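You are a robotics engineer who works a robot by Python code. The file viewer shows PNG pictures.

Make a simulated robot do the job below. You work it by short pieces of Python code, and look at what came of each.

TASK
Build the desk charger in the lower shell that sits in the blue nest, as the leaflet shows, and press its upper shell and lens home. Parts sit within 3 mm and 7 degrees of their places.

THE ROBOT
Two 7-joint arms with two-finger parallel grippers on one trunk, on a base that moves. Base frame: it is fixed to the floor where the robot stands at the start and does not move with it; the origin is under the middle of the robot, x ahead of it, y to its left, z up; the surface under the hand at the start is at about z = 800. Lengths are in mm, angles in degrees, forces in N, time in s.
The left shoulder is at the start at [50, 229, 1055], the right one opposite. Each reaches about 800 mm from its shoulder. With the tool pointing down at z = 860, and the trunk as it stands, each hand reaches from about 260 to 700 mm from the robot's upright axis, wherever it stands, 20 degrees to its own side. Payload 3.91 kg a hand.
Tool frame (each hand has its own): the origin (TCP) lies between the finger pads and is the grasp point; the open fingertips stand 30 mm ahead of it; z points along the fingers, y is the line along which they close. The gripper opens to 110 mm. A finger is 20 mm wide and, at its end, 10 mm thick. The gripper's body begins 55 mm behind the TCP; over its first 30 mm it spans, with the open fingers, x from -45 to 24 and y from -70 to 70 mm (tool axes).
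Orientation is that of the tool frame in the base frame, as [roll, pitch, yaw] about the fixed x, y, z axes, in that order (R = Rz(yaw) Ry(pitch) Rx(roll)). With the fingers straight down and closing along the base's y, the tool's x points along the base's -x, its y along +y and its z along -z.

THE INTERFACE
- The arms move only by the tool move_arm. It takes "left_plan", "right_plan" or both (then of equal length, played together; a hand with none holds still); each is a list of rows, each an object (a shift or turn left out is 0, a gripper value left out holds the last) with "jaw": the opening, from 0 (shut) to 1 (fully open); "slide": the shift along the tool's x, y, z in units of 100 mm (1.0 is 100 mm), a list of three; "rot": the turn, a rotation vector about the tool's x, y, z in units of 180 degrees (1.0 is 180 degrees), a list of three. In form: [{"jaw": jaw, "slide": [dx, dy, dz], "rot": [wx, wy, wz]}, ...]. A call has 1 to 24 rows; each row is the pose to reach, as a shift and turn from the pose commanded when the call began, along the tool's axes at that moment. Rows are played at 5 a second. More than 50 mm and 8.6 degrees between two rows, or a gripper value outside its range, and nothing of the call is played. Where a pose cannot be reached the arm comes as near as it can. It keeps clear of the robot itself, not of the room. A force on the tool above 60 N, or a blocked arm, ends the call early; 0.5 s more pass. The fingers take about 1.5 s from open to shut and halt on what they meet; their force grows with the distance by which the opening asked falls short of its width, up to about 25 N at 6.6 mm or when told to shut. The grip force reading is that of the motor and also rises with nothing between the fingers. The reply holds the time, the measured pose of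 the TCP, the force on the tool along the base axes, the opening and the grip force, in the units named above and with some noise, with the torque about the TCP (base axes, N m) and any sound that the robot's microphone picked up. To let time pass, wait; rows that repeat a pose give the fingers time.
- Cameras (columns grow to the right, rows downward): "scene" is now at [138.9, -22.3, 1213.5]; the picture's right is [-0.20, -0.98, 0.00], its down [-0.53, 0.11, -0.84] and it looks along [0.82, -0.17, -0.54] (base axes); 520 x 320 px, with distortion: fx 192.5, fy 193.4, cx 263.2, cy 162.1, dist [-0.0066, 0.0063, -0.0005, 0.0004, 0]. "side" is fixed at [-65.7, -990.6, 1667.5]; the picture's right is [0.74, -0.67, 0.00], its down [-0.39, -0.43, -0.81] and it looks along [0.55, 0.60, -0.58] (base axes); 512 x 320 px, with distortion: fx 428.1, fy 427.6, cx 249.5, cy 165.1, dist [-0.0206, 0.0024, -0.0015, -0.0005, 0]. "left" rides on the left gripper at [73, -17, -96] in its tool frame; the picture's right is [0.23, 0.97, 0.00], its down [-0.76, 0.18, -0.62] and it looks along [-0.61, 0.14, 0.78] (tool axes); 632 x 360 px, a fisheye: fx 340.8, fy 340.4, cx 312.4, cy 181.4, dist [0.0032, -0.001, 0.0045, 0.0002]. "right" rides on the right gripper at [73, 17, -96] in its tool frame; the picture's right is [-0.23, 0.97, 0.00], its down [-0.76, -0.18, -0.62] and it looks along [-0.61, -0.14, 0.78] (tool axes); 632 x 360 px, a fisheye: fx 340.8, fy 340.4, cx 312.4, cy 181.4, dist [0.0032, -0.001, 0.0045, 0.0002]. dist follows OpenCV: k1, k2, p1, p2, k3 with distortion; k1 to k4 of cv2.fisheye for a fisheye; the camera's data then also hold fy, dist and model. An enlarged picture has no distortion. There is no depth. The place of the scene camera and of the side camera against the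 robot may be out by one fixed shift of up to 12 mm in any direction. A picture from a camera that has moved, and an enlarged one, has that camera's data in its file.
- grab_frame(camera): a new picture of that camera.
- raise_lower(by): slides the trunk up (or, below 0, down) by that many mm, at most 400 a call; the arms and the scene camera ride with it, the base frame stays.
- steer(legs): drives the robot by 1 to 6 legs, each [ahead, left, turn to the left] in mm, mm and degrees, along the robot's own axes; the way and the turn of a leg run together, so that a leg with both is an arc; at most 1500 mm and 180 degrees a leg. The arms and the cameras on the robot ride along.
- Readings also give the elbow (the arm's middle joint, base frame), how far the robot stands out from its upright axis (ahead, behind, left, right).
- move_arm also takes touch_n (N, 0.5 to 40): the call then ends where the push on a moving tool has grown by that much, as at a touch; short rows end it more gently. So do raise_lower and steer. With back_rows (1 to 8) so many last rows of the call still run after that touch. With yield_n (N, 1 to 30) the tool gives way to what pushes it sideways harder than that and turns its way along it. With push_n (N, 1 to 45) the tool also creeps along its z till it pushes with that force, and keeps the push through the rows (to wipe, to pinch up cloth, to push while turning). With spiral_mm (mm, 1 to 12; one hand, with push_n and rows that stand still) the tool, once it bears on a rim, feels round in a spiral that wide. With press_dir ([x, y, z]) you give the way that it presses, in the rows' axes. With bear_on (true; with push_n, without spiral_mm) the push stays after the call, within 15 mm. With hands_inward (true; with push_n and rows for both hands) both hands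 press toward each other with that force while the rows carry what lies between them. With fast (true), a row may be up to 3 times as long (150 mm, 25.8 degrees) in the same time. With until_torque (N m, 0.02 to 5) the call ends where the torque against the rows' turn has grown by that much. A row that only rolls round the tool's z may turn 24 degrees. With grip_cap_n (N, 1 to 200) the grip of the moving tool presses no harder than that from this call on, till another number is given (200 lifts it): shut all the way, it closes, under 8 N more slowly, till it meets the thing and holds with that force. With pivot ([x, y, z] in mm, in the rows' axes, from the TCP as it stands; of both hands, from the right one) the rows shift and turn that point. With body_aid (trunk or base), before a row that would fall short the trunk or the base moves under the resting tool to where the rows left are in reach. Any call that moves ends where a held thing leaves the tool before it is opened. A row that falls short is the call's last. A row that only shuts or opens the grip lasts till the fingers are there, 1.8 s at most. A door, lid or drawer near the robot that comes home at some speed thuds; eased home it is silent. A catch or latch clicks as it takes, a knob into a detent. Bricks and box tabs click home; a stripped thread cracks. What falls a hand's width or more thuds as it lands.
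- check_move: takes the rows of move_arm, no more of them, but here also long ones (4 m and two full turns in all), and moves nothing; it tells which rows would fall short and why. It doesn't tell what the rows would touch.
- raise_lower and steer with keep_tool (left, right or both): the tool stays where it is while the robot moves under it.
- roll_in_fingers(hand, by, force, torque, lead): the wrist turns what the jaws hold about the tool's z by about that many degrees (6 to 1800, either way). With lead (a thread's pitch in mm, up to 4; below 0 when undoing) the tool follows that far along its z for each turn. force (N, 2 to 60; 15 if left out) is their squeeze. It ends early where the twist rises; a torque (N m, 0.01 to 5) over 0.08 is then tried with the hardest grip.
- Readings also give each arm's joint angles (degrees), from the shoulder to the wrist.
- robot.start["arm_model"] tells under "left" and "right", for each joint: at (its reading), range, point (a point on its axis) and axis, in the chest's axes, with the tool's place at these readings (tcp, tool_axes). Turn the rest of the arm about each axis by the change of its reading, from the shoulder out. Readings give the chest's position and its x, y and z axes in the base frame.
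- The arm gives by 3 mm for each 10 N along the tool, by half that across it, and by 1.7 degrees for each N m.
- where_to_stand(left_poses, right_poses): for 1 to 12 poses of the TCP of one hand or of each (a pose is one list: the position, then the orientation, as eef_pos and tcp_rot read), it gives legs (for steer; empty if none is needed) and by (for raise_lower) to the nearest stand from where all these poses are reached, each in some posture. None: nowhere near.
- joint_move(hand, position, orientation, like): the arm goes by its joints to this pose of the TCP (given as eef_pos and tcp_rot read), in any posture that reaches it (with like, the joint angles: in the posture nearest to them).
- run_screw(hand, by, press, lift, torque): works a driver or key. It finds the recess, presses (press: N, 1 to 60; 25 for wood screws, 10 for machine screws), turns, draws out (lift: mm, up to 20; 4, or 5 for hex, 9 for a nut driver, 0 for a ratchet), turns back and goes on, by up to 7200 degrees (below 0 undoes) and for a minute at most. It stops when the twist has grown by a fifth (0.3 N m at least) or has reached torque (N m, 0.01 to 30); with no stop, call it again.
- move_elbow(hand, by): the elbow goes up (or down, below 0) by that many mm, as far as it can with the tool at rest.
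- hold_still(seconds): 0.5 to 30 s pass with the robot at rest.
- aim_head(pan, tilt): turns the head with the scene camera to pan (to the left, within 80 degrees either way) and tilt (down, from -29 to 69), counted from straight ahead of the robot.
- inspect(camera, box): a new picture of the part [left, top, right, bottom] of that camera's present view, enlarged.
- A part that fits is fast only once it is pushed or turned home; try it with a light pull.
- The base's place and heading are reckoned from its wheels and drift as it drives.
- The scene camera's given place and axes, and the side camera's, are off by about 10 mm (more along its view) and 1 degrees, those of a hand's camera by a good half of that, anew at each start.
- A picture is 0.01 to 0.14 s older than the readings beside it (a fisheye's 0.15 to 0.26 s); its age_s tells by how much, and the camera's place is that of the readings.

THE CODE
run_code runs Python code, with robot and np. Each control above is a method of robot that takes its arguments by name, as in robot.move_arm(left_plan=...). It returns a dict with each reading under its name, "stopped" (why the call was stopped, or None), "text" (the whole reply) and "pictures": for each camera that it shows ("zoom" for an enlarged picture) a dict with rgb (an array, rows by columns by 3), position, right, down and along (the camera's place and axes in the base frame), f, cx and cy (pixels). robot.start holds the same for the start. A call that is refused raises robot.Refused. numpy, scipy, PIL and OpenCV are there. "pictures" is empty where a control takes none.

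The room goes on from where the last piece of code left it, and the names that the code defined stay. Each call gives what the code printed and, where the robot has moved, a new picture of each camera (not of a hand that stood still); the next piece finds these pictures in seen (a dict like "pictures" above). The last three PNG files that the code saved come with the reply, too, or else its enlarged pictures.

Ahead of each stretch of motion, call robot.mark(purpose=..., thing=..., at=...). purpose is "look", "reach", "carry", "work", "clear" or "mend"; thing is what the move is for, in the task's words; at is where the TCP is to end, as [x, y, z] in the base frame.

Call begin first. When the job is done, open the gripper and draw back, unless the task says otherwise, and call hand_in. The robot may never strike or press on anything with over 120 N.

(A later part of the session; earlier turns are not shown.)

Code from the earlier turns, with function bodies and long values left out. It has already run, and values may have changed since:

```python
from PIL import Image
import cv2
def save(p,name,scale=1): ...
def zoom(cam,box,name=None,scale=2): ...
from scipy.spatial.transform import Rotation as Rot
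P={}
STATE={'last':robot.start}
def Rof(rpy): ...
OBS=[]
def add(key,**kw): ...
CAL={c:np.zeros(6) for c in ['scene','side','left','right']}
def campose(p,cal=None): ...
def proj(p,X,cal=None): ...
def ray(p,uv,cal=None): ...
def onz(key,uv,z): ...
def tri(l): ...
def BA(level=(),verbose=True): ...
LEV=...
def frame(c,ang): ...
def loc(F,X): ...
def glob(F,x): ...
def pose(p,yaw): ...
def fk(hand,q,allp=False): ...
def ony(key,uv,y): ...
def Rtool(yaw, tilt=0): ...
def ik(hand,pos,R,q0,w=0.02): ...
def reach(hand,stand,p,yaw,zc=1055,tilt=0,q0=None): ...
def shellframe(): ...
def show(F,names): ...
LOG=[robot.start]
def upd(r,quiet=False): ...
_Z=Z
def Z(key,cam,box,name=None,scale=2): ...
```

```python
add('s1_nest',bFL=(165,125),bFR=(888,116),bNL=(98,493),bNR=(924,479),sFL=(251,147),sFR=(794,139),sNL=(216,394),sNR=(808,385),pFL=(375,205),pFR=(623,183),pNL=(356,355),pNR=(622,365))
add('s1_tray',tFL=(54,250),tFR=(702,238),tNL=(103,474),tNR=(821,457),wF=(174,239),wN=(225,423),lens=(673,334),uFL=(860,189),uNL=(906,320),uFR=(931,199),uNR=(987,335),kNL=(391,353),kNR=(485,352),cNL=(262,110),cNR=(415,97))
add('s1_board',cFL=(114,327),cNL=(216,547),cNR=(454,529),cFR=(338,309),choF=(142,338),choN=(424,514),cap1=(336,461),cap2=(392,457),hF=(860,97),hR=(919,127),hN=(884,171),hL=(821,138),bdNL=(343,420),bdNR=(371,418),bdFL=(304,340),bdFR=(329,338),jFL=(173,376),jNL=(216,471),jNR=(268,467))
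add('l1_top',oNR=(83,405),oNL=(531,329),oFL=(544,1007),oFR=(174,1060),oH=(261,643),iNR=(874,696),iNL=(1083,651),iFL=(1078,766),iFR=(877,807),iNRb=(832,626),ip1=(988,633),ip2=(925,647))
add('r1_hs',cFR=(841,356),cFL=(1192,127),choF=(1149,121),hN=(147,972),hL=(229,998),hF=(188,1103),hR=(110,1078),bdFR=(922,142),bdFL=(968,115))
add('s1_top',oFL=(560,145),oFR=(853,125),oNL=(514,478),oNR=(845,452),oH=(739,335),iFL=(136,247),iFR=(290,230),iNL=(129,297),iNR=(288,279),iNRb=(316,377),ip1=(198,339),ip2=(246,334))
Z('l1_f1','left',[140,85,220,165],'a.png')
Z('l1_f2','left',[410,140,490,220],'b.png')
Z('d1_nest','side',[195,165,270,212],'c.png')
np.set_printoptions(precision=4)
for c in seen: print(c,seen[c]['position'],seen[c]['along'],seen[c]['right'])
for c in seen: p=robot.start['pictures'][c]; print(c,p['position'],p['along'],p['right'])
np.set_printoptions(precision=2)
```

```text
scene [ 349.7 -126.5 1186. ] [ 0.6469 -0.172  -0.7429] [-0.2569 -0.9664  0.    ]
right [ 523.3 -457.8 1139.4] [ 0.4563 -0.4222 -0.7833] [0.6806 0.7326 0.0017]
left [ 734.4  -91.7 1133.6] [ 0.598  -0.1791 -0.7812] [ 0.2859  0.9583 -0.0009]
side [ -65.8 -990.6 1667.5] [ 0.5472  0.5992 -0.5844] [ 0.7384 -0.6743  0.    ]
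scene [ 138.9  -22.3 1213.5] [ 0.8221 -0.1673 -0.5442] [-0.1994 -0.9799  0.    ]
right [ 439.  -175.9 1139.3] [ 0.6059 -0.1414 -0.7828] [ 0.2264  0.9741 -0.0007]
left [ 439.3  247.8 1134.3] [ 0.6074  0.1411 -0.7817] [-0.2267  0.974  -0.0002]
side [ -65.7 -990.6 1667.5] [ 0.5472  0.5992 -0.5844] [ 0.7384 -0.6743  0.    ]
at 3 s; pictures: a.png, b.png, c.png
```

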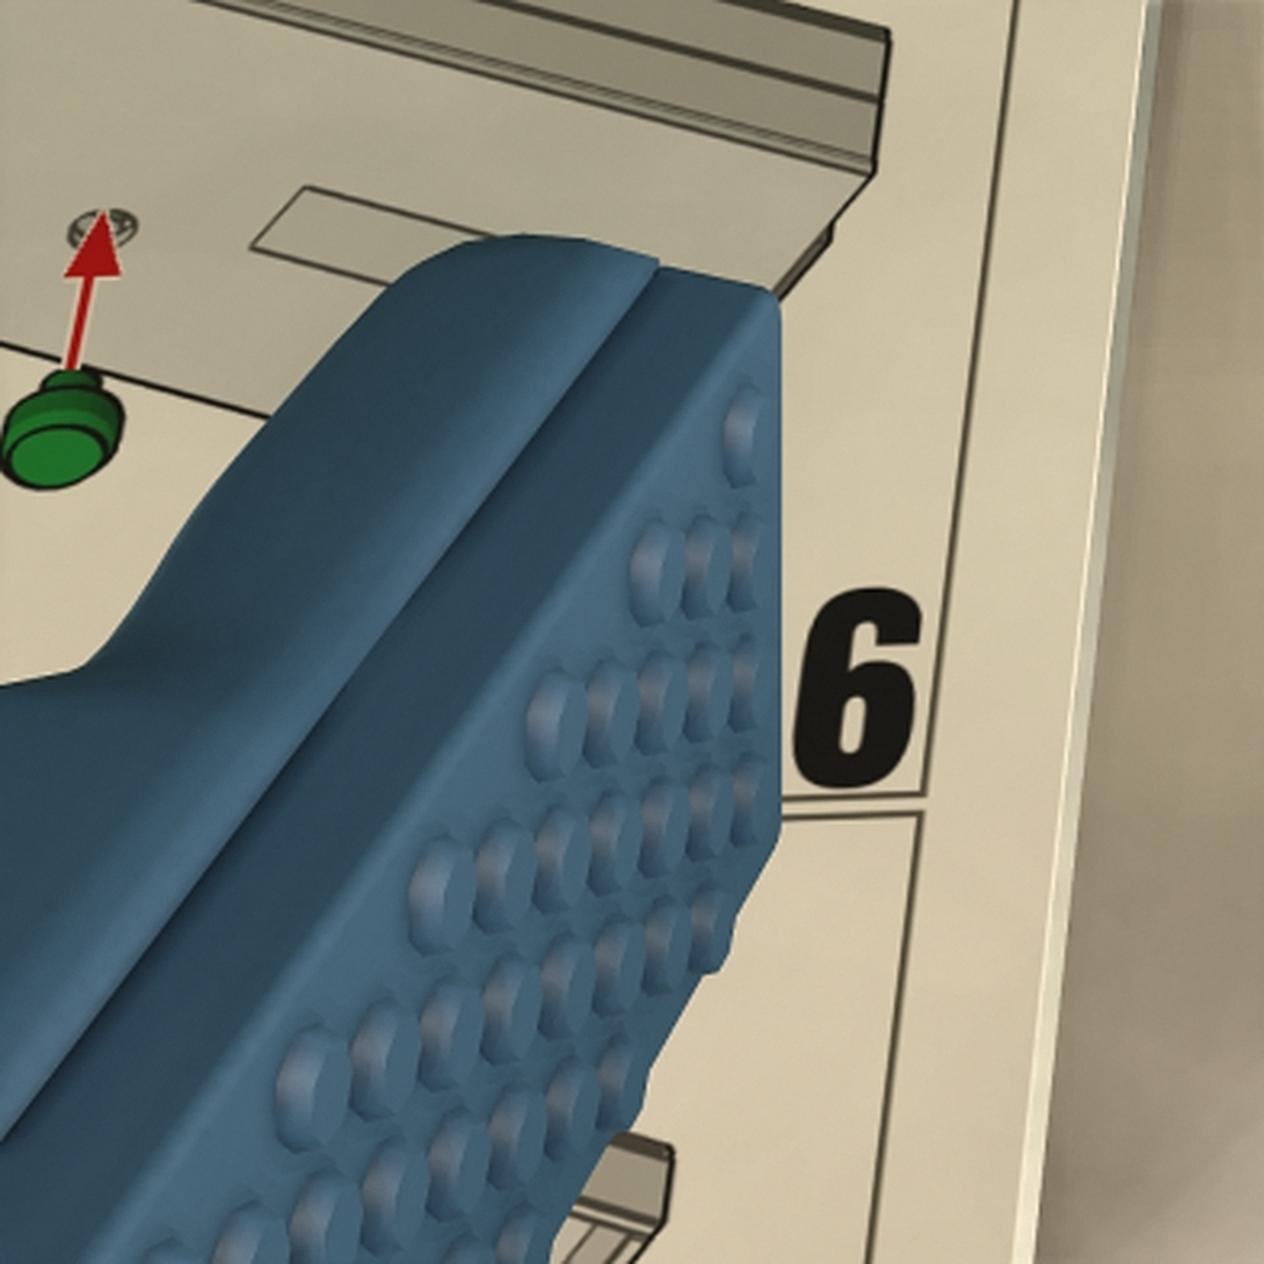

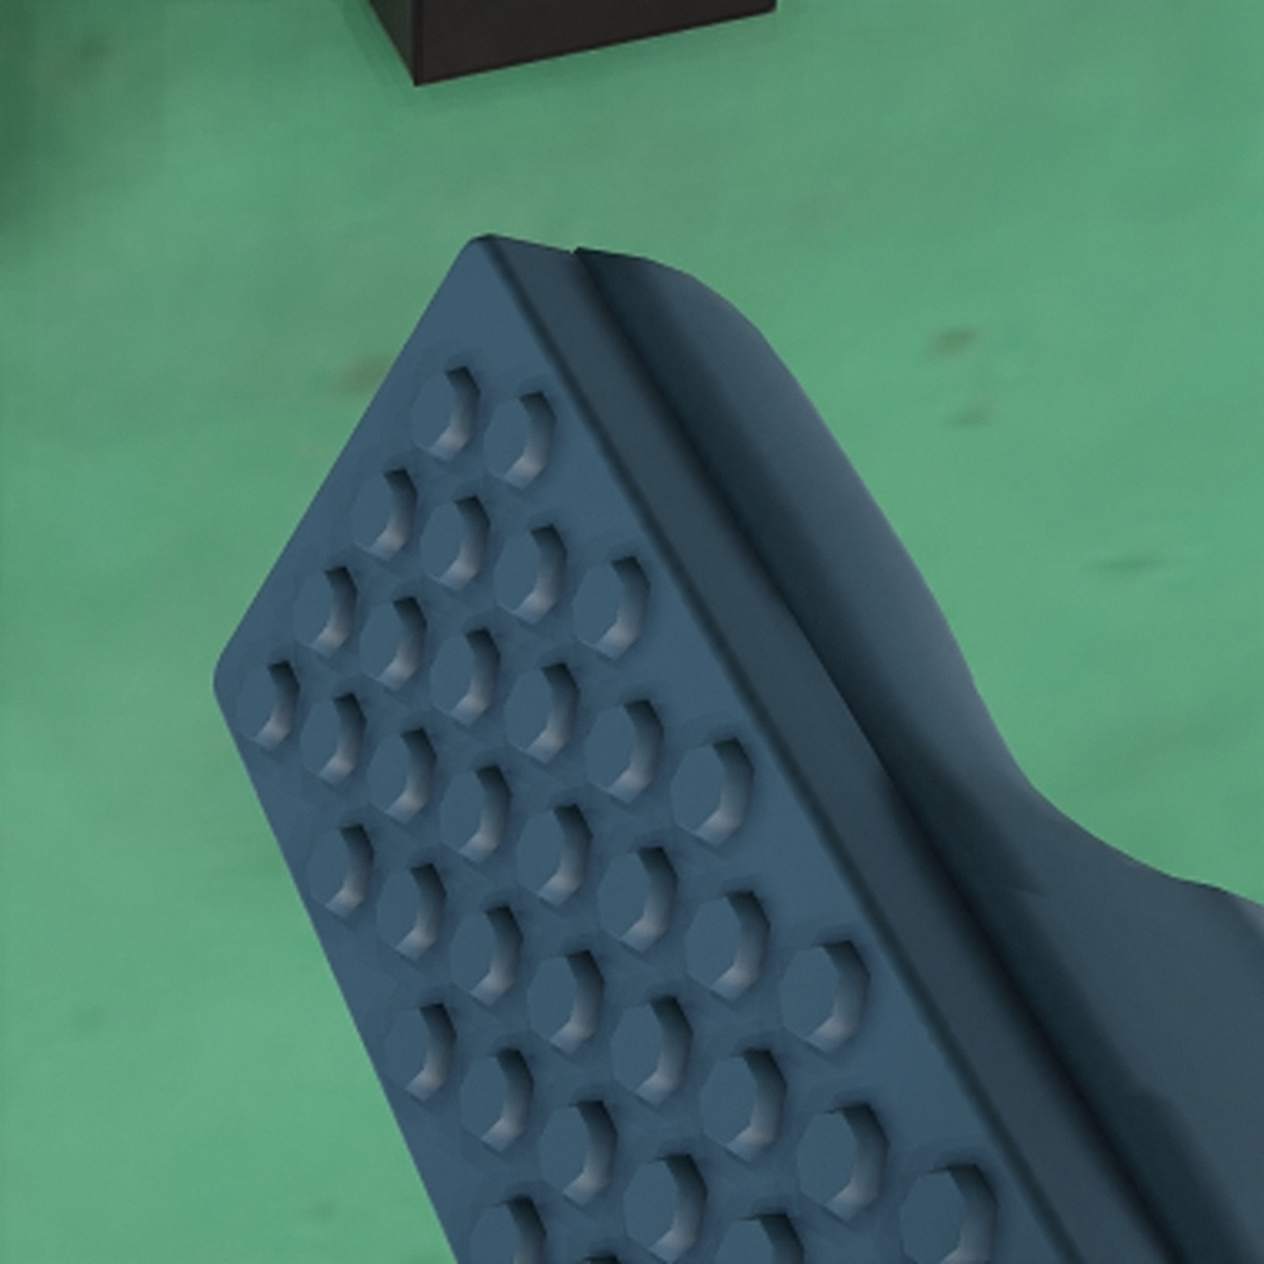

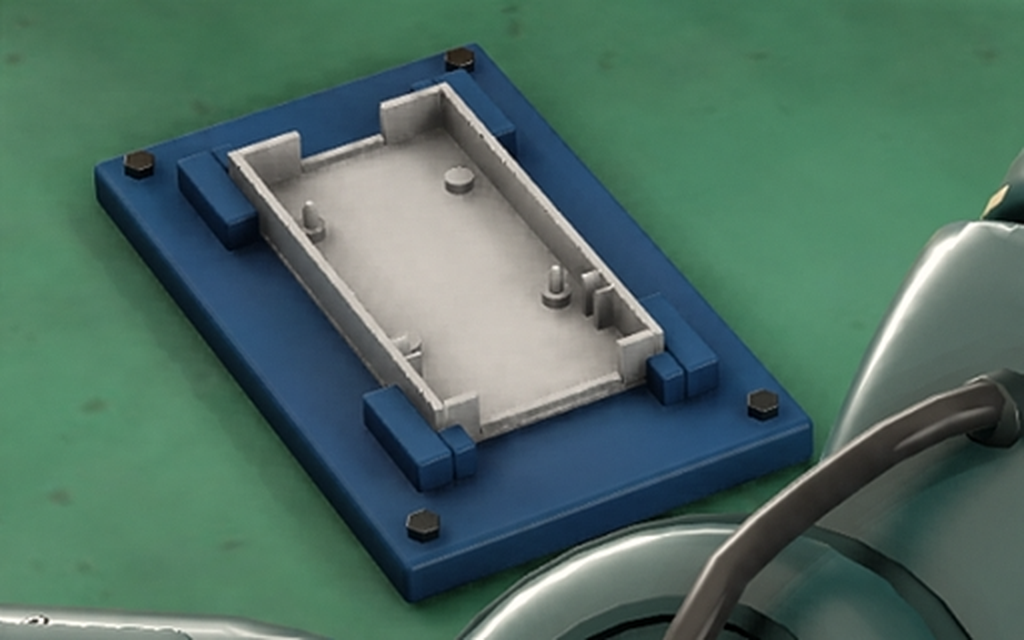

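```python
from scipy.sparse import lil_matrix
add('d1_nest',bNL=(138,160))
MOUNT={}
def setmount(t=(73.1,17.1,95.6)):
    for h,s in (('right',1),('left',-1)):
        rt=np.array([-s*0.2265,0.974,0.0]); al=np.array([-0.6067,-s*0.1412,0.7823]); rt/=np.linalg.norm(rt); al-=rt*(al@rt); al/=np.linalg.norm(al)
        MOUNT[h]=(np.array([t[0],s*t[1],-t[2]]),np.stack([rt,np.cross(al,rt),al],1))
setmount()
DEL={}   # (cam,st)->6
ST0=np.zeros(3)
def rv(v): return cv2.Rodrigues(np.radians(np.asarray(v,float)))[0]
def given(p):
    if 'R0' not in p:
        R=np.stack([p['right'],p['down'],p['along']],1); U,_,Vt=np.linalg.svd(R); p['R0']=U@Vt
    return np.array(p['position'],float),p['R0']
def corrected(p,dl=None,st0=None):
    dl=DEL if dl is None else dl; st0=ST0 if st0 is None else st0
    pos,R=given(p)
    if p['cam']!='side':
        d=dl.get((p['cam'],p['st']))
        if d is not None:
            dR=rv(d[3:])
            piv=pos-R@MOUNT[p['cam']][1].T@MOUNT[p['cam']][0] if p['cam'] in MOUNT else pos
            pos=piv+dR@(pos-piv)+d[:3]; R=dR@R
        if p['st']==0:
            dR=rv([0,0,st0[2]]); pos=dR@pos+[st0[0],st0[1],0]; R=dR@R
    return pos,R
def campose(p,cal=None,dl=None,st0=None):
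    c=(CAL if cal is None else cal)[p['cam']]
    pos,R=corrected(p,dl,st0)
    return pos+R@c[:3],R@rv(c[3:])
def toolpose(p,dl=None,st0=None):
    pos,R=corrected(p,dl,st0); t,M=MOUNT[p['cam']]; Rt=R@M.T
    return pos-Rt@t,Rt
def _pr(p,pose,X):
    q=(X-pose[0])@pose[1]
    return (np.array([p['f']*q[0]/q[2]+p['cx'],p['f']*q[1]/q[2]+p['cy']])+0.5)*p['scale']-0.5
TOBS=[]  # (picture, hand picture of same state, sign x, sign y, half gap, uv)
g=55.0
TOBS+=[('r0_f1','r0_f1',1,-1,g,(688,236)),('r0_f1','r0_f1',-1,-1,g,(942,706)),('r0_f2','r0_f1',1,1,g,(264,333)),('r0_f2','r0_f1',-1,1,g,(251,840)),
 ('s0_f','r0_f1',1,-1,g,(804,568)),('s0_f','r0_f1',-1,-1,g,(749,517)),('s0_f','r0_f1',1,1,g,(154,623))]
g=55.15
TOBS+=[('l1_f1','l1_f1',1,-1,g,(781,292)),('l1_f1','l1_f1',-1,-1,g,(781,838)),('l1_f2','l1_f1',1,1,g,(476,231)),('l1_f2','l1_f1',-1,1,g,(209,681))]
FG=np.array([10.,0.7,30.])
def BA(level=None,verbose=False):
    global ST0,FG
    level=LEV if level is None else level
    byn={}
    for k,n,uv in OBS: byn.setdefault(n,[]).append((k,uv))
    names=sorted(n for n,l in byn.items() if np.ptp(np.array([P[k]['position'] for k,_ in l]),axis=0).max()>25)
    X0=np.array([tri(byn[n]) for n in names]); ix={n:i for i,n in enumerate(names)}
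    cams=list(CAL); ob=[o for o in OBS if o[1] in ix]
    keys=sorted({o[0] for o in ob}|{t[0] for t in TOBS}|{t[1] for t in TOBS})
    dk=sorted({(P[k]['cam'],P[k]['st']) for k in keys if P[k]['cam']!='side'})
    o1=24;o2=27;o3=30;o4=o3+6*len(dk)
    def unpack(x): return {c:x[6*i:6*i+6] for i,c in enumerate(cams)},x[o1:o2],x[o2:o3],{d:x[o3+6*i:o3+6*i+6] for i,d in enumerate(dk)},x[o4:].reshape(-1,3)
    def cols(k):
        p=P[k]; c=list(range(6*cams.index(p['cam']),6*cams.index(p['cam'])+6))
        if p['cam']!='side':
            i=dk.index((p['cam'],p['st'])); c+=list(range(o3+6*i,o3+6*i+6))+list(range(o1,o2))
        return c
    def res(x,sp=None):
        cal,st0,fg,dl,X=unpack(x); r=[]
        ps={k:campose(P[k],cal,dl,st0) for k in keys}
        for k,n,uv in ob:
            p=P[k]; dist=np.linalg.norm(X0[ix[n]]-p['position']); sg=np.hypot(1.3,0.07*p['f']*p['scale']/dist)
            r+=list((_pr(p,ps[k],X[ix[n]])-uv)/sg)
            if sp is not None: sp+=[cols(k)+list(range(o4+3*ix[n],o4+3*ix[n]+3))]*2
        for k,hk,sx,sy,g,uv in TOBS:
            tp,tR=toolpose(P[hk],dl,st0); Xw=tp+tR@np.array([sx*fg[0],sy*(g+fg[1]),fg[2]]); p=P[k]
            sg=np.hypot(1.5,0.2*p['f']*p['scale']/np.linalg.norm(Xw-p['position']))
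            r+=list((_pr(p,ps[k],Xw)-np.array(uv))/sg)
            if sp is not None: sp+=[cols(k)+cols(hk)+list(range(o2,o3))]*2
        for i,c in enumerate(cams):
            s=(9,0.8) if c in('scene','side') else (3.5,0.5)
            r+=list(cal[c][:3]/s[0])+list(cal[c][3:]/s[1])
            if sp is not None: sp+=[[6*i+j] for j in range(6)]
        r+=list(st0/[4,4,0.5])+list((fg-[10,0.6,30])/[0.3,0.4,0.25])
        if sp is not None: sp+=[[j] for j in range(o1,o3)]
        for i,d in enumerate(dk):
            r+=list(dl[d][:3]/0.45)+list(dl[d][3:]/0.09)
            if sp is not None: sp+=[[o3+6*i+j] for j in range(6)]
        for g in level:
            g=[n for n in g if n in ix]; zs=np.array([X[ix[n]][2] for n in g]); r+=list((zs-zs.mean())/0.1)
            if sp is not None: sp+=[[o4+3*ix[n]+2 for n in g]]*len(g)
        return np.array(r)
    x0=np.concatenate([np.concatenate([CAL[c] for c in cams]),ST0,FG]+[DEL.get(d,np.zeros(6)) for d in dk]+[X0.ravel()])
    sp=[]; r0=res(x0,sp); S=lil_matrix((len(r0),len(x0)),dtype=int)
    for i,c in enumerate(sp): S[i,c]=1
    from scipy.optimize._numdiff import approx_derivative,group_columns
    S=S.tocsr(); gr=group_columns(S); x=x0.copy()
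    for it in range(12):
        r=res(x); J=approx_derivative(res,x,method='2-point',abs_step=1e-4,sparsity=(S,gr)).toarray()
        w=(1+(r/1.5)**2)**-0.25; Jw=J*w[:,None]; H=Jw.T@Jw
        dx=-np.linalg.solve(H+1e-9*np.eye(len(x)),Jw.T@(r*w)); x=x+dx
        if np.abs(dx).max()<0.005: break
    cal,ST0,FG,dl,X=unpack(x); CAL.update(cal); DEL.update(dl); C=np.linalg.inv(H)
    BA.sd={n:np.sqrt(np.diag(C))[o4+3*i:o4+3*i+3] for n,i in ix.items()}; BA.calsd=np.sqrt(np.diag(C))[:24].reshape(4,6)
    r=res(x); print('rms',np.sqrt(np.mean(r**2)).round(2),'it',it)
    bad=[(k,n,np.round(r[2*i:2*i+2],1).tolist()) for i,(k,n,uv) in enumerate(ob) if np.abs(r[2*i:2*i+2]).max()>2.8]
    if bad: print('bad',bad)
    if verbose: print(CAL,'\nsd',BA.calsd,'\nST0',ST0,'FG',FG,'\nTOBS',r[2*len(ob):2*len(ob)+2*len(TOBS)]); print({k:np.round(v,2).tolist() for k,v in DEL.items()})
    return dict(zip(names,X))
LEV.append(['iFR','iFL','iNL','iNR']); LEV.append(['uNRb','iNRb'])
import time; t=time.time(); D=BA(verbose=True); print(time.time()-t)
Fs,a_s=shellframe(); print(Fs[0],a_s,BA.sd['sFL'])
cb=np.mean([D[k] for k in ['cFL','cFR','cNL','cNR']],0); v=D['cFL']+D['cFR']-D['cNL']-D['cNR']; ab=np.degrees(np.arctan2(v[1],v[0])); Fb=frame(cb,ab); print(cb,ab)
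for k in 'sFL sNR pFL pNR pFR pNL'.split(): print(k,loc(Fs,D[k]))
for k in 'cFL cNR choF choN cap1 cap2 bdNL bdNR bdFL bdFR jFL jNL jNR trT'.split(): print(k,loc(Fb,D[k]))
print(D['uNRb'],D['iNRb'])
```

```text
rms 0.75 it 6
bad [('r0_tray', 'tNL', [-4.9, 3.6]), ('s0_parts', 'uFR', [2.9, 0.8]), ('d0_parts', 'uFR', [0.7, 3.1]), ('d0_parts', 'uNR', [2.0, 3.8]), ('d0_parts', 'hR', [0.3, 3.1]), ('d0_in', 'iNR', [0.5, 3.7]), ('s1_top', 'iNL', [-0.0, 3.3]), ('s1_top', 'iNR', [-1.4, 3.1])]
{'scene': array([-1.3 ,  1.14,  5.79,  0.11,  0.47, -0.61]), 'side': array([ 4.65,  9.47,  9.59,  0.23, -0.24,  0.03]), 'left': array([-3.16, -4.01,  2.09, -0.38,  0.61, -0.26]), 'right': array([ 0.24,  1.07, -0.2 ,  0.21, -0.61, -0.65])} 
sd [[0.85 0.76 1.03 0.09 0.11 0.08]
 [1.83 1.23 2.5  0.05 0.08 0.07]
 [0.63 0.51 0.54 0.19 0.21 0.09]
 [0.32 0.35 0.51 0.11 0.1  0.07]] 
ST0 [-4.04 -0.68  0.23] FG [ 9.69  0.61 29.98] 
TOBS [-0.12 -0.29 -0.57  0.05 -0.38 -0.41 -0.13  0.68 -1.09 -0.31 -0.54  0.25 -0.76 -0.01 -0.19 -0.1  -0.08  0.14 -0.1   0.    0.26 -0.18]
{('left', 2): [0.21, 0.03, -0.11, 0.01, -0.03, 0.01], ('right', 0): [-0.12, -0.03, 0.07, -0.02, -0.01, 0.01], ('right', 2): [-0.14, 0.01, 0.06, 0.01, 0.04, 0.01], ('scene', 0): [0.08, 0.02, -0.12, 0.02, 0.02, 0.02], ('scene', 2): [-0.04, -0.03, 0.12, -0.04, -0.02, -0.02]}
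4.916698455810547
[ 601.82 -154.14  825.25] -103.05771678788464 [0.6  0.67 0.69]
[ 609.27 -408.86  800.14] -8.481375618689345
sFL [-54.93  28.85   0.01]
sNR [ 54.83 -28.81  -0.03]
pFL [-29.85  19.31  -8.13]
pNR [ 20.21 -20.57  -5.67]
pFR [20.09 19.   -1.37]
pNL [-29.83 -19.79  -1.38]
cFL [28.87 23.8   0.01]
cNR [-28.76 -23.85  -0.02]
choF [25.03 19.42  0.3 ]
choN [-24.98 -19.43   0.23]
cap1 [-21.64   2.06  15.26]
cap2 [-21.56  -8.89  15.26]
bdNL [-12.97  -2.11  16.56]
bdNR [-13.03  -7.91  16.63]
bdFL [ 7.29 -2.44 17.11]
bdFR [ 7.09 -7.73 17.19]
jFL [ 7.96 21.27  7.76]
jNL [-16.09  21.1    7.91]
jNR [-15.98  10.86   7.72]
trT [20.34 -8.71 12.9 ]
[ 462.31 -511.8   800.14] [936.71 -10.68 800.13]
at 3 s; pictures: none, as the robot has not moved
```

```python
OBS[:]=[o for o in OBS if not((o[0],o[1]) in [('r0_tray','tNL'),('s1_nest','pNR'),('d0_parts','uFR'),('d0_parts','uNR'),('d0_parts','hR'),('s0_parts','uFR')])]
def meanpose(h,rs):
    return np.mean([r[h+'_eef_pos'] for r in rs],0),Rot.from_matrix([Rof(r[h+'_tcp_rot']) for r in rs]).mean().as_matrix()
CMD={h:meanpose(h,LOG[1:3]) for h in('left','right')}
JAW={'left':1.0,'right':1.0}
def yawof(R): return np.degrees(np.arctan2(-R[1,0],-R[0,0]))
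def mkrows(h,poses,jaws=None):
    p0,R0=CMD[h]; rows=[]
    for i,(p,R) in enumerate(poses):
        row={'slide':[float(a) for a in R0.T@(np.array(p)-p0)/100],'rot':[float(a) for a in Rot.from_matrix(R0.T@R).as_rotvec()/np.pi]}
        if jaws is not None and jaws[i] is not None: row['jaw']=float(np.clip(jaws[i],0,1))
        rows.append(row)
    return rows
def bez(c,t):
    c=np.array(c,float)
    while len(c)>1: c=c[:-1]*(1-t)+c[1:]*t
    return c[0]
def plan(h,p1,R1=None,via=(),gap=None,step=40,astep=8.0,rwin=(0,1),jwin=(0,0.8),turn=None,n=None):
    p0,R0=CMD[h]; R1=R0 if R1 is None else R1
    ts=np.linspace(0,1,300); pts=np.array([bez([p0,*via,p1],t) for t in ts]); L=np.concatenate([[0],np.cumsum(np.linalg.norm(np.diff(pts,axis=0),axis=1))])
    if turn is None: w=Rot.from_matrix(R1@R0.T).as_rotvec(); rot=lambda a:Rot.from_rotvec(w*a).as_matrix()@R0
    else:
        w=Rot.from_matrix(R1@(rv([0,0,turn])@R0).T).as_rotvec(); rot=lambda a:Rot.from_rotvec(w*a).as_matrix()@rv([0,0,turn*a])@R0
    for N in ([n] if n else range(1,25)):
        u=np.arange(1,N+1)/N; s=0.45*u+0.55*(3*u**2-2*u**3)
        ps=[np.array([np.interp(a*L[-1],L,pts[:,j]) for j in range(3)]) for a in s] if L[-1]>1e-6 else [np.array(p1,float)]*N
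        Rs=[rot(np.clip((a-rwin[0])/(rwin[1]-rwin[0]),0,1)) for a in u]
        dp=max(np.linalg.norm(b-a) for a,b in zip([p0]+ps,ps)); da=max(np.degrees(Rot.from_matrix(b@a.T).magnitude()) for a,b in zip([R0]+Rs,Rs))
        if dp<=step and da<=astep: break
    else:
        if not n: raise ValueError(('too long',dp,da))
    jaws=None if gap is None else [JAW[h]+(gap/110-JAW[h])*np.clip((a-jwin[0])/(jwin[1]-jwin[0]),0,1) for a in u]
    return list(zip(ps,Rs)),jaws
def brief(r,hs):
    for h in hs:
        e=np.array(r[h+'_eef_pos'])-CMD[h][0]; er=np.degrees(Rot.from_matrix(Rof(r[h+'_tcp_rot'])@CMD[h][1].T).as_rotvec())
        print(h,'t',r['time_s'],'pos',r[h+'_eef_pos'],'yaw %.2f'%yawof(Rof(r[h+'_tcp_rot'])),'err',e,er,'F',r[h+'_force'],'T',r[h+'_ft_torque'],'gap',r[h+'_finger_gap'],'grip',r[h+'_grip_force'],'elbow',r[h+'_elbow'],'q',r[h+'_joint angles'],'chest z',r['chest position'][2])
    std=('time_s','left_','right_','trunk travel','robot x','stands out','chest ','head pan')
    print('stopped:',r['stopped'],[l for l in r['text'].split('\n') if not l.startswith(std)])
def run(plans,**kw):
    a={h+'_plan':mkrows(h,*pl) for h,pl in plans.items()}
    r=upd(robot.move_arm(**a,**kw),True)
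    for h,(poses,jaws) in plans.items():
        if r['stopped'] or 'push_n' in kw or 'yield_n' in kw: CMD[h]=(np.array(r[h+'_eef_pos'],float),poses[-1][1])
        else: CMD[h]=(np.array(poses[-1][0],float),poses[-1][1])
        if jaws is not None:
            js=[j for j in jaws if j is not None]
            if js: JAW[h]=js[-1]
    brief(r,plans); return r
def chk(h,pl):
    print(robot.check_move(**{h+'_plan':mkrows(h,*pl)})['text'])
gb=glob(Fb,[-2.8,-5.1,39.5]); print(gb)
pl=plan('right',gb+[0,0,22],Rtool(ab),via=[gb+[0,0,110]],gap=34)
print(len(pl[0])); chk('right',pl)
robot.mark(purpose='reach',thing='circuit board',at=gb.tolist())
r=run({'right':pl})
Z('r3_board','right',[210,20,430,240],'a.png')
Z('s3_board','scene',[320,135,380,186],'b.png')
```

```text
[ 605.75 -413.49  839.64]
7
every row is in reach
right t 5.3 pos [606.1, -412.9, 862.2] yaw -8.50 err [0.35 0.59 0.56] [-0.3   0.04 -0.02] F [-0.2, 0.3, -1.7] T [-0.02, -0.03, 0.0] gap 33.9 grip 0.1 elbow [345.2, -563.1, 1058.1] q [90.6, 27.6, -91.8, 90.6, -89.7, 88.6, -138.3] chest z 1056.8
stopped: None ["right joints allow a turn about the tool's z of: [310.0, -30.0]"]
at 5 s; pictures: scene, right, side, a.png, b.png
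```

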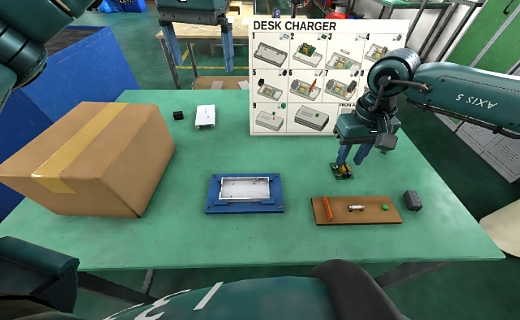

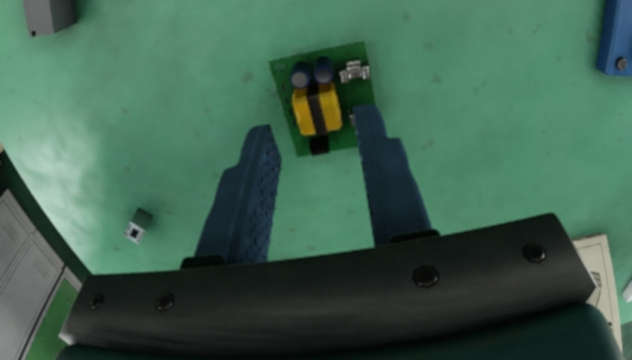

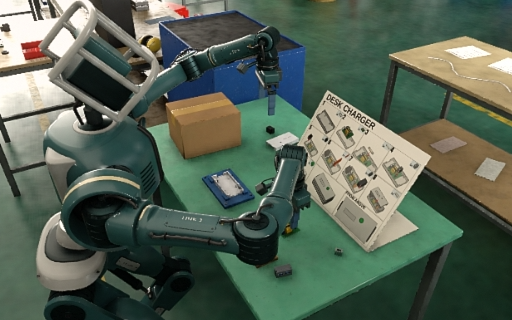

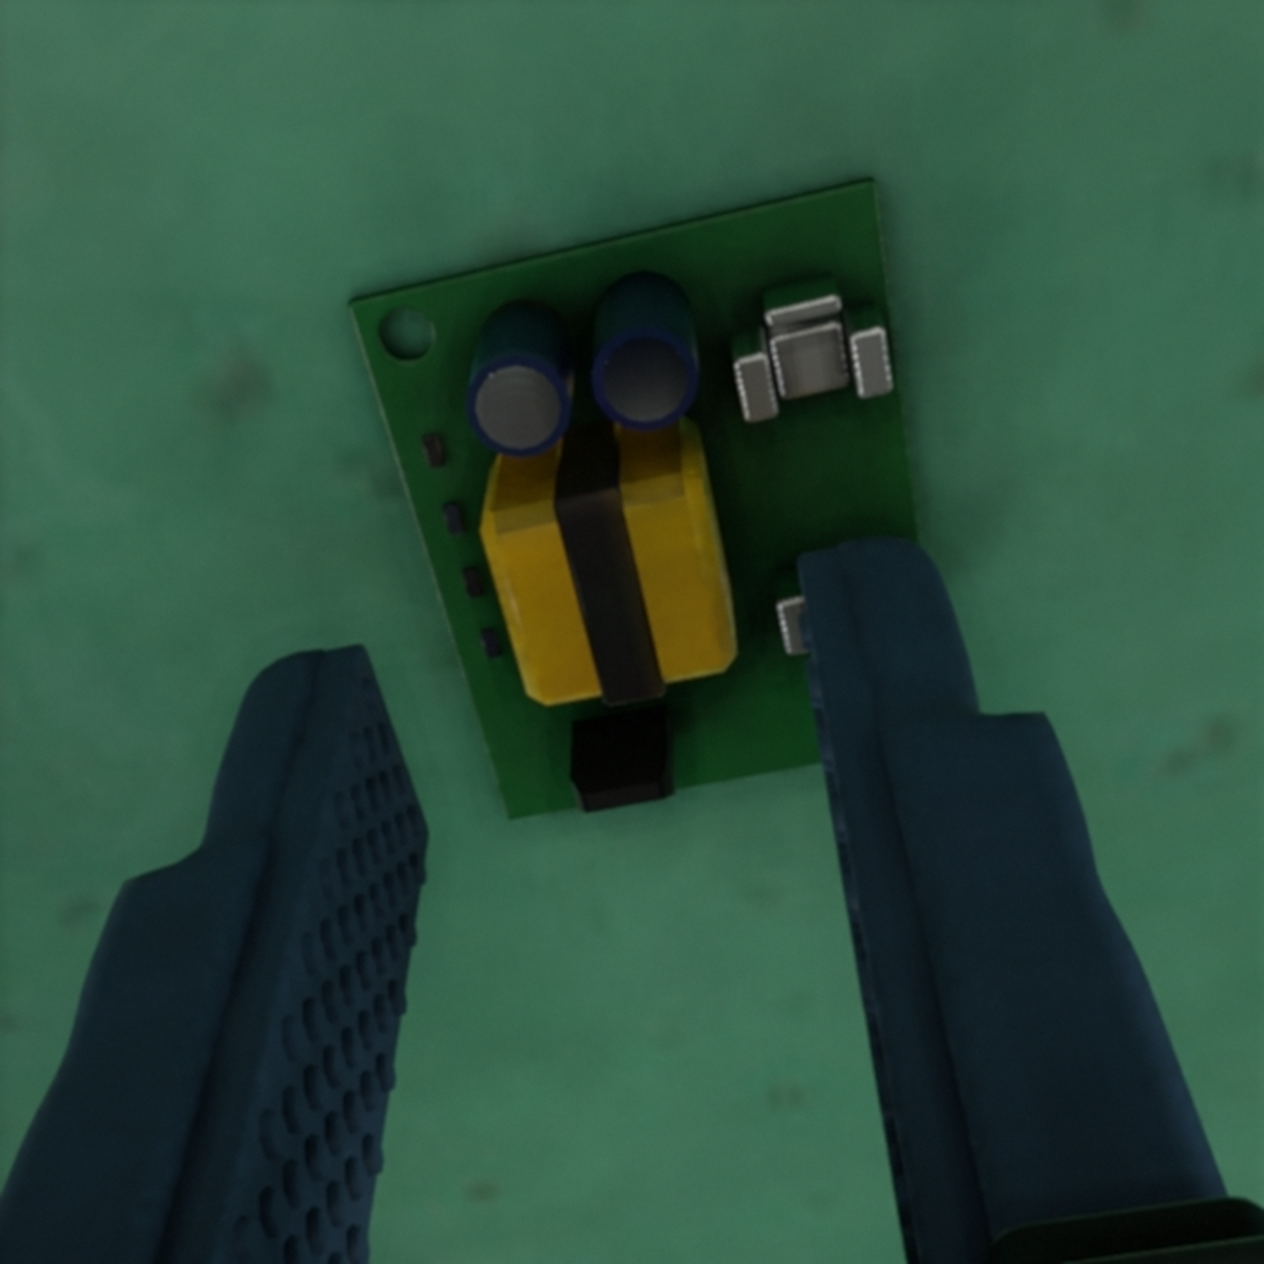

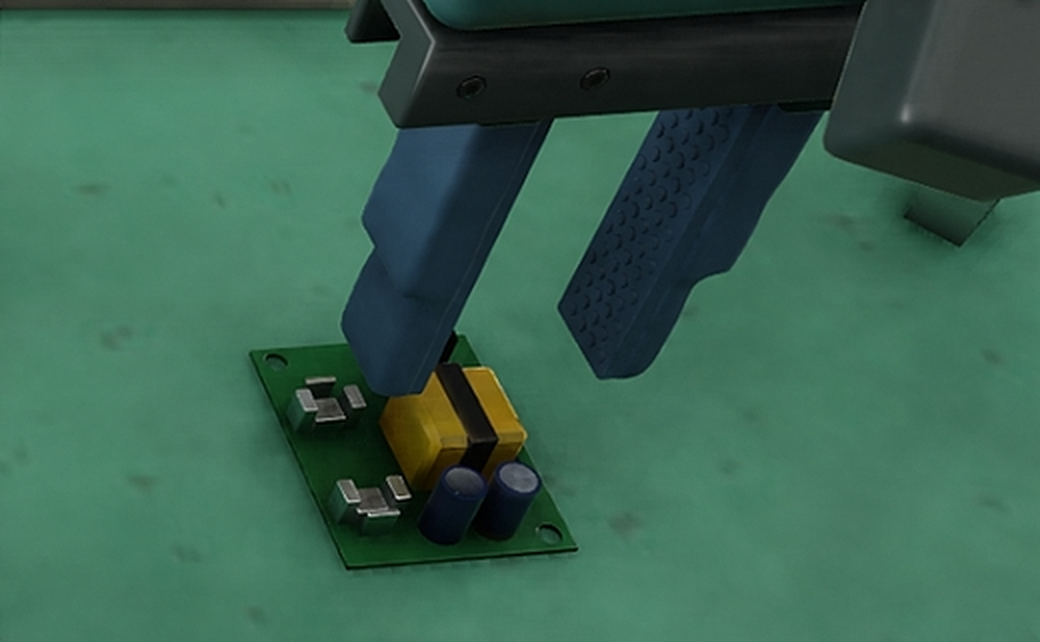

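```python
add('r3_board',cNR=(349,303),cNL=(875,181),cFR=(509,820),choN=(407,334),cap1=(645,380),cap2=(520,406),jNL=(871,362),jNR=(756,387))
add('s3_board',cFL=(249,352),cNL=(347,567),cNR=(578,548),cFR=(464,335),choF=(276,362),choN=(549,534),cap1=(465,482),cap2=(519,478))
TOBS+=[('r3_board','r3_board',1,-1,16.95,(363,644)),('r3_board','r3_board',-1,-1,16.95,(429,829)),('r3_board','r3_board',1,1,16.95,(797,554)),
       ('s3_board','r3_board',1,-1,16.95,(599,380)),('s3_board','r3_board',-1,-1,16.95,(557,306)),('s3_board','r3_board',1,1,16.95,(419,394))]
def mark_on(key,pts,name,r=5):
    p=P[key]; im=np.array(Image.fromarray(p['rgb']).resize((p['rgb'].shape[1]*p['scale'],p['rgb'].shape[0]*p['scale']),Image.LANCZOS))
    for X in pts:
        u=proj(p,X); cv2.circle(im,(int(round(u[0]*16)),int(round(u[1]*16))),r*16,(255,0,255),1,cv2.LINE_AA,4)
    Image.fromarray(im).save(name)
Z('r3_hs','right',[112,198,166,252],'a.png',1)
Z('r3_bolt','right',[596,36,632,82],'b.png',1)
Z('r3_usb','right',[15,0,85,45],'c.png',1)
for k,ns in [('r3_hs','hN hL hF hR'),('r3_bolt','bFR'),('r3_usb','uFL uFR')]:
    print(k,[(n,np.round(proj(P[k],D[n]),1).tolist()) for n in ns.split()])
```

```text
r3_hs [('hN', [234.3, 281.5]), ('hL', [379.5, 347.3]), ('hF', [303.5, 452.2]), ('hR', [164.9, 391.9])]
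r3_bolt [('bFR', [423.2, 350.8])]
r3_usb [('uFL', [387.5, 394.7]), ('uFR', [197.8, 378.6])]
at 5 s; pictures: a.png, b.png, c.png
```

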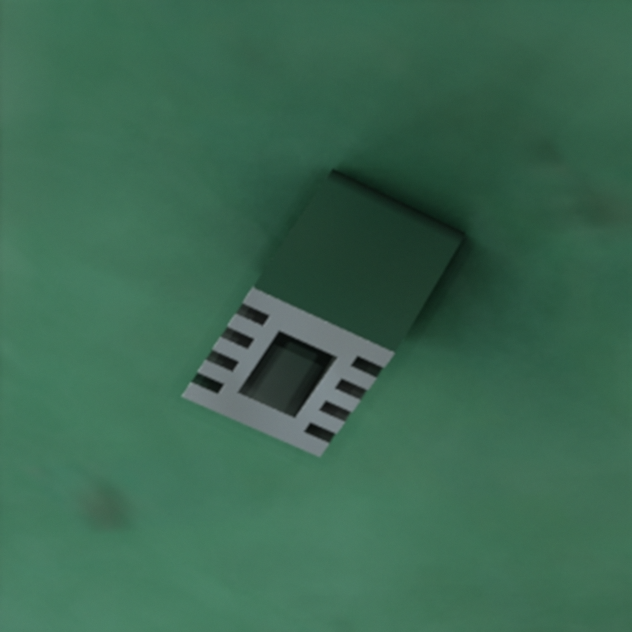

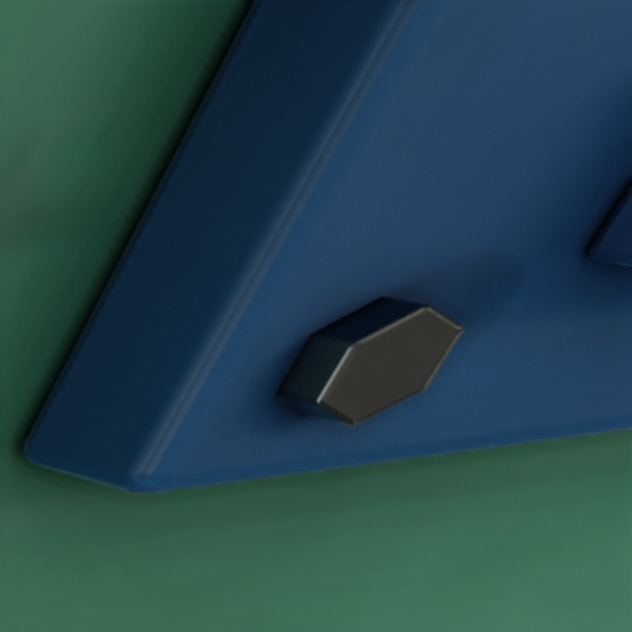

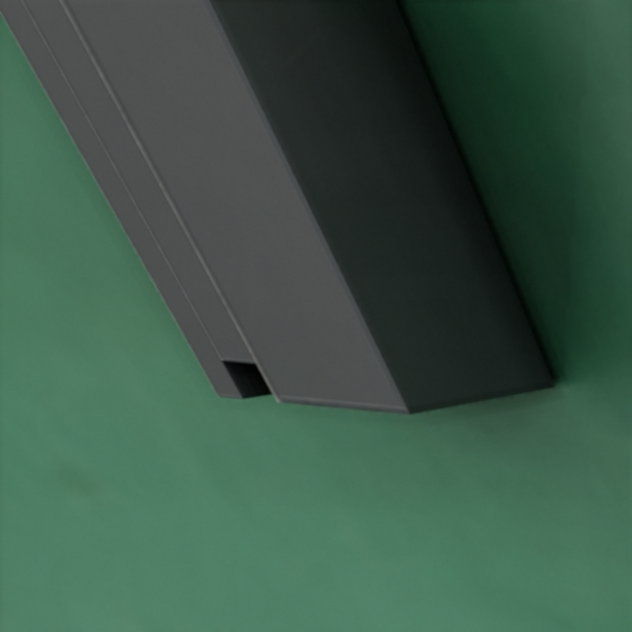

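```python
add('r3_hs',hN=(254,286),hL=(394,352),hF=(321,458),hR=(181,396))
add('r3_bolt',bFR=(391,366))
add('r3_usb',uFL=(409,412),uFR=(219,397),ubF=(278,401))
D=BA(verbose=True)
Fs,a_s=shellframe(); print(Fs[0],a_s,BA.sd['sFL'])
def boardframe():
    cb=np.mean([D[k] for k in ['cFL','cFR','cNL','cNR']],0); v=D['cFL']+D['cFR']-D['cNL']-D['cNR']; ab=np.degrees(np.arctan2(v[1],v[0])); return frame(cb,ab),ab
Fb,ab=boardframe(); print(Fb[0],ab)
for k in 'cFL cNR choF choN cap1 cap2 bdNL bdNR bdFL bdFR jFL jNL jNR trT'.split(): print(k,loc(Fb,D[k]))
for uv,z in [((480,527),14.5),((530,697),14.5),((736,655),14.5),((707,483),14.5),((690,418),0),((498,455),0)]: print(uv,loc(Fb,onz('r3_board',uv,Fb[0][2]+z)))
tp,tR=toolpose(P['r3_board']); print('tool',tp,'cmd',CMD['right'][0],'in board',loc(Fb,tp),np.degrees(Rot.from_matrix(tR@CMD['right'][1].T).as_rotvec()))
```

```text
rms 0.68 it 5
bad [('d0_in', 'iNR', [0.5, 3.7]), ('s1_top', 'iNL', [-0.1, 3.4]), ('s1_top', 'iNR', [-1.4, 3.2])]
{'scene': array([-0.91,  1.12,  4.27,  0.13,  0.41, -0.64]), 'side': array([ 4.9 , 10.48,  8.13,  0.29, -0.27, -0.05]), 'left': array([-3.74, -4.02,  1.2 , -0.42,  0.81, -0.24]), 'right': array([ 0.21,  1.34, -1.27,  0.24, -0.61, -0.64])} 
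sd [[0.8  0.71 0.87 0.08 0.1  0.08]
 [1.67 1.14 2.09 0.05 0.08 0.07]
 [0.6  0.49 0.43 0.18 0.2  0.08]
 [0.24 0.3  0.4  0.09 0.08 0.06]] 
ST0 [-4.29 -1.06  0.28] FG [ 9.72  1.   29.97] 
TOBS [ 0.21 -0.3  -0.41 -0.21 -0.4  -0.41 -0.12  0.38 -1.07  0.32 -0.51  0.89 -1.86  0.54 -0.22 -0.06 -0.31  0.07 -0.04  0.17  0.31 -0.33  0.27 -0.89  0.16  0.97
 -0.11  0.03  0.33 -1.18  0.38 -0.52  1.65 -1.19]
{('left', 2): [0.38, 0.17, -0.2, 0.02, -0.03, 0.01], ('right', 0): [0.01, -0.15, 0.07, 0.02, -0.01, 0.04], ('right', 2): [0.15, -0.25, -0.23, -0.05, -0.0, 0.05], ('scene', 0): [-0.06, 0.14, -0.2, 0.02, 0.01, 0.01], ('scene', 2): [0.12, -0.12, 0.04, -0.02, 0.01, 0.01], ('right', 3): [-0.91, 0.25, 0.51, -0.01, 0.07, -0.08], ('scene', 3): [-0.02, -0.03, 0.12, -0.01, -0.01, -0.01]}
[ 601.62 -153.81  825.36] -103.01002114448902 [0.53 0.55 0.57]
[ 609.25 -408.91  800.36] -8.390023861771239
cFL [28.92 23.85  0.01]
cNR [-28.85 -23.86  -0.02]
choF [25.07 19.45  0.33]
choN [-25.06 -19.44   0.23]
cap1 [-21.67   2.01  15.26]
cap2 [-21.7   -8.89  15.3 ]
bdNL [-13.    -2.13  16.57]
bdNR [-13.07  -7.94  16.64]
bdFL [ 7.27 -2.44 17.15]
bdFR [ 7.07 -7.74 17.22]
jFL [ 7.98 21.29  7.76]
jNL [-16.14  21.09   7.91]
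jNR [-16.1   10.9    7.78]
trT [20.35 -8.72 12.92]
(480, 527) [-11.59 -15.19  14.5 ]
(530, 697) [  6.24 -15.1   14.5 ]
(736, 655) [ 6.02  4.83 14.5 ]
(707, 483) [-11.25   5.31  14.5 ]
(690, 418) [-11.61   4.28   0.  ]
(498, 455) [-12.04 -14.28   0.  ]
tool [ 606.8  -414.54  861.92] cmd [ 605.75 -413.49  861.64] in board [-1.59 -5.93 61.56] [-0.23  0.06 -0.03]
at 5 s; pictures: none, as the robot has not moved
```

```python
def go(h,p1,R1=None,kw=None,**k): return run({h:plan(h,np.array(p1,float),R1,**k)},**(kw or {}))
def down_and_grip(h,p1,R1,cap,step=14,**k):
    ps,_=plan(h,np.array(p1,float),R1,step=step,**k)
    return run({h:(ps+[ps[-1]],[None]*len(ps)+[0.0])},grip_cap_n=cap)
gb=glob(Fb,[-3.2,-4.8,39.2]); print(gb)
r=down_and_grip('right',gb,Rtool(ab),20)
Z('r4_board','right',[210,20,430,240],'a.png')
Z('s4_board','scene',[320,140,372,186],'b.png')
```

```text
[ 605.38 -413.19  839.56]
right t 6.9 pos [604.8, -413.5, 840.1] yaw -8.50 err [-0.58 -0.31  0.54] [-0.3   0.04 -0.11] F [-0.9, 0.4, -0.6] T [0.01, 0.02, -0.01] gap 19.2 grip 18.4 elbow [344.2, -560.7, 1049.7] q [88.5, 27.7, -93.0, 90.7, -91.6, 86.6, -138.2] chest z 1056.7
stopped: None ["right joints allow a turn about the tool's z of: [310.0, -30.0]"]
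at 7 s; pictures: scene, right, side, a.png, b.png
```

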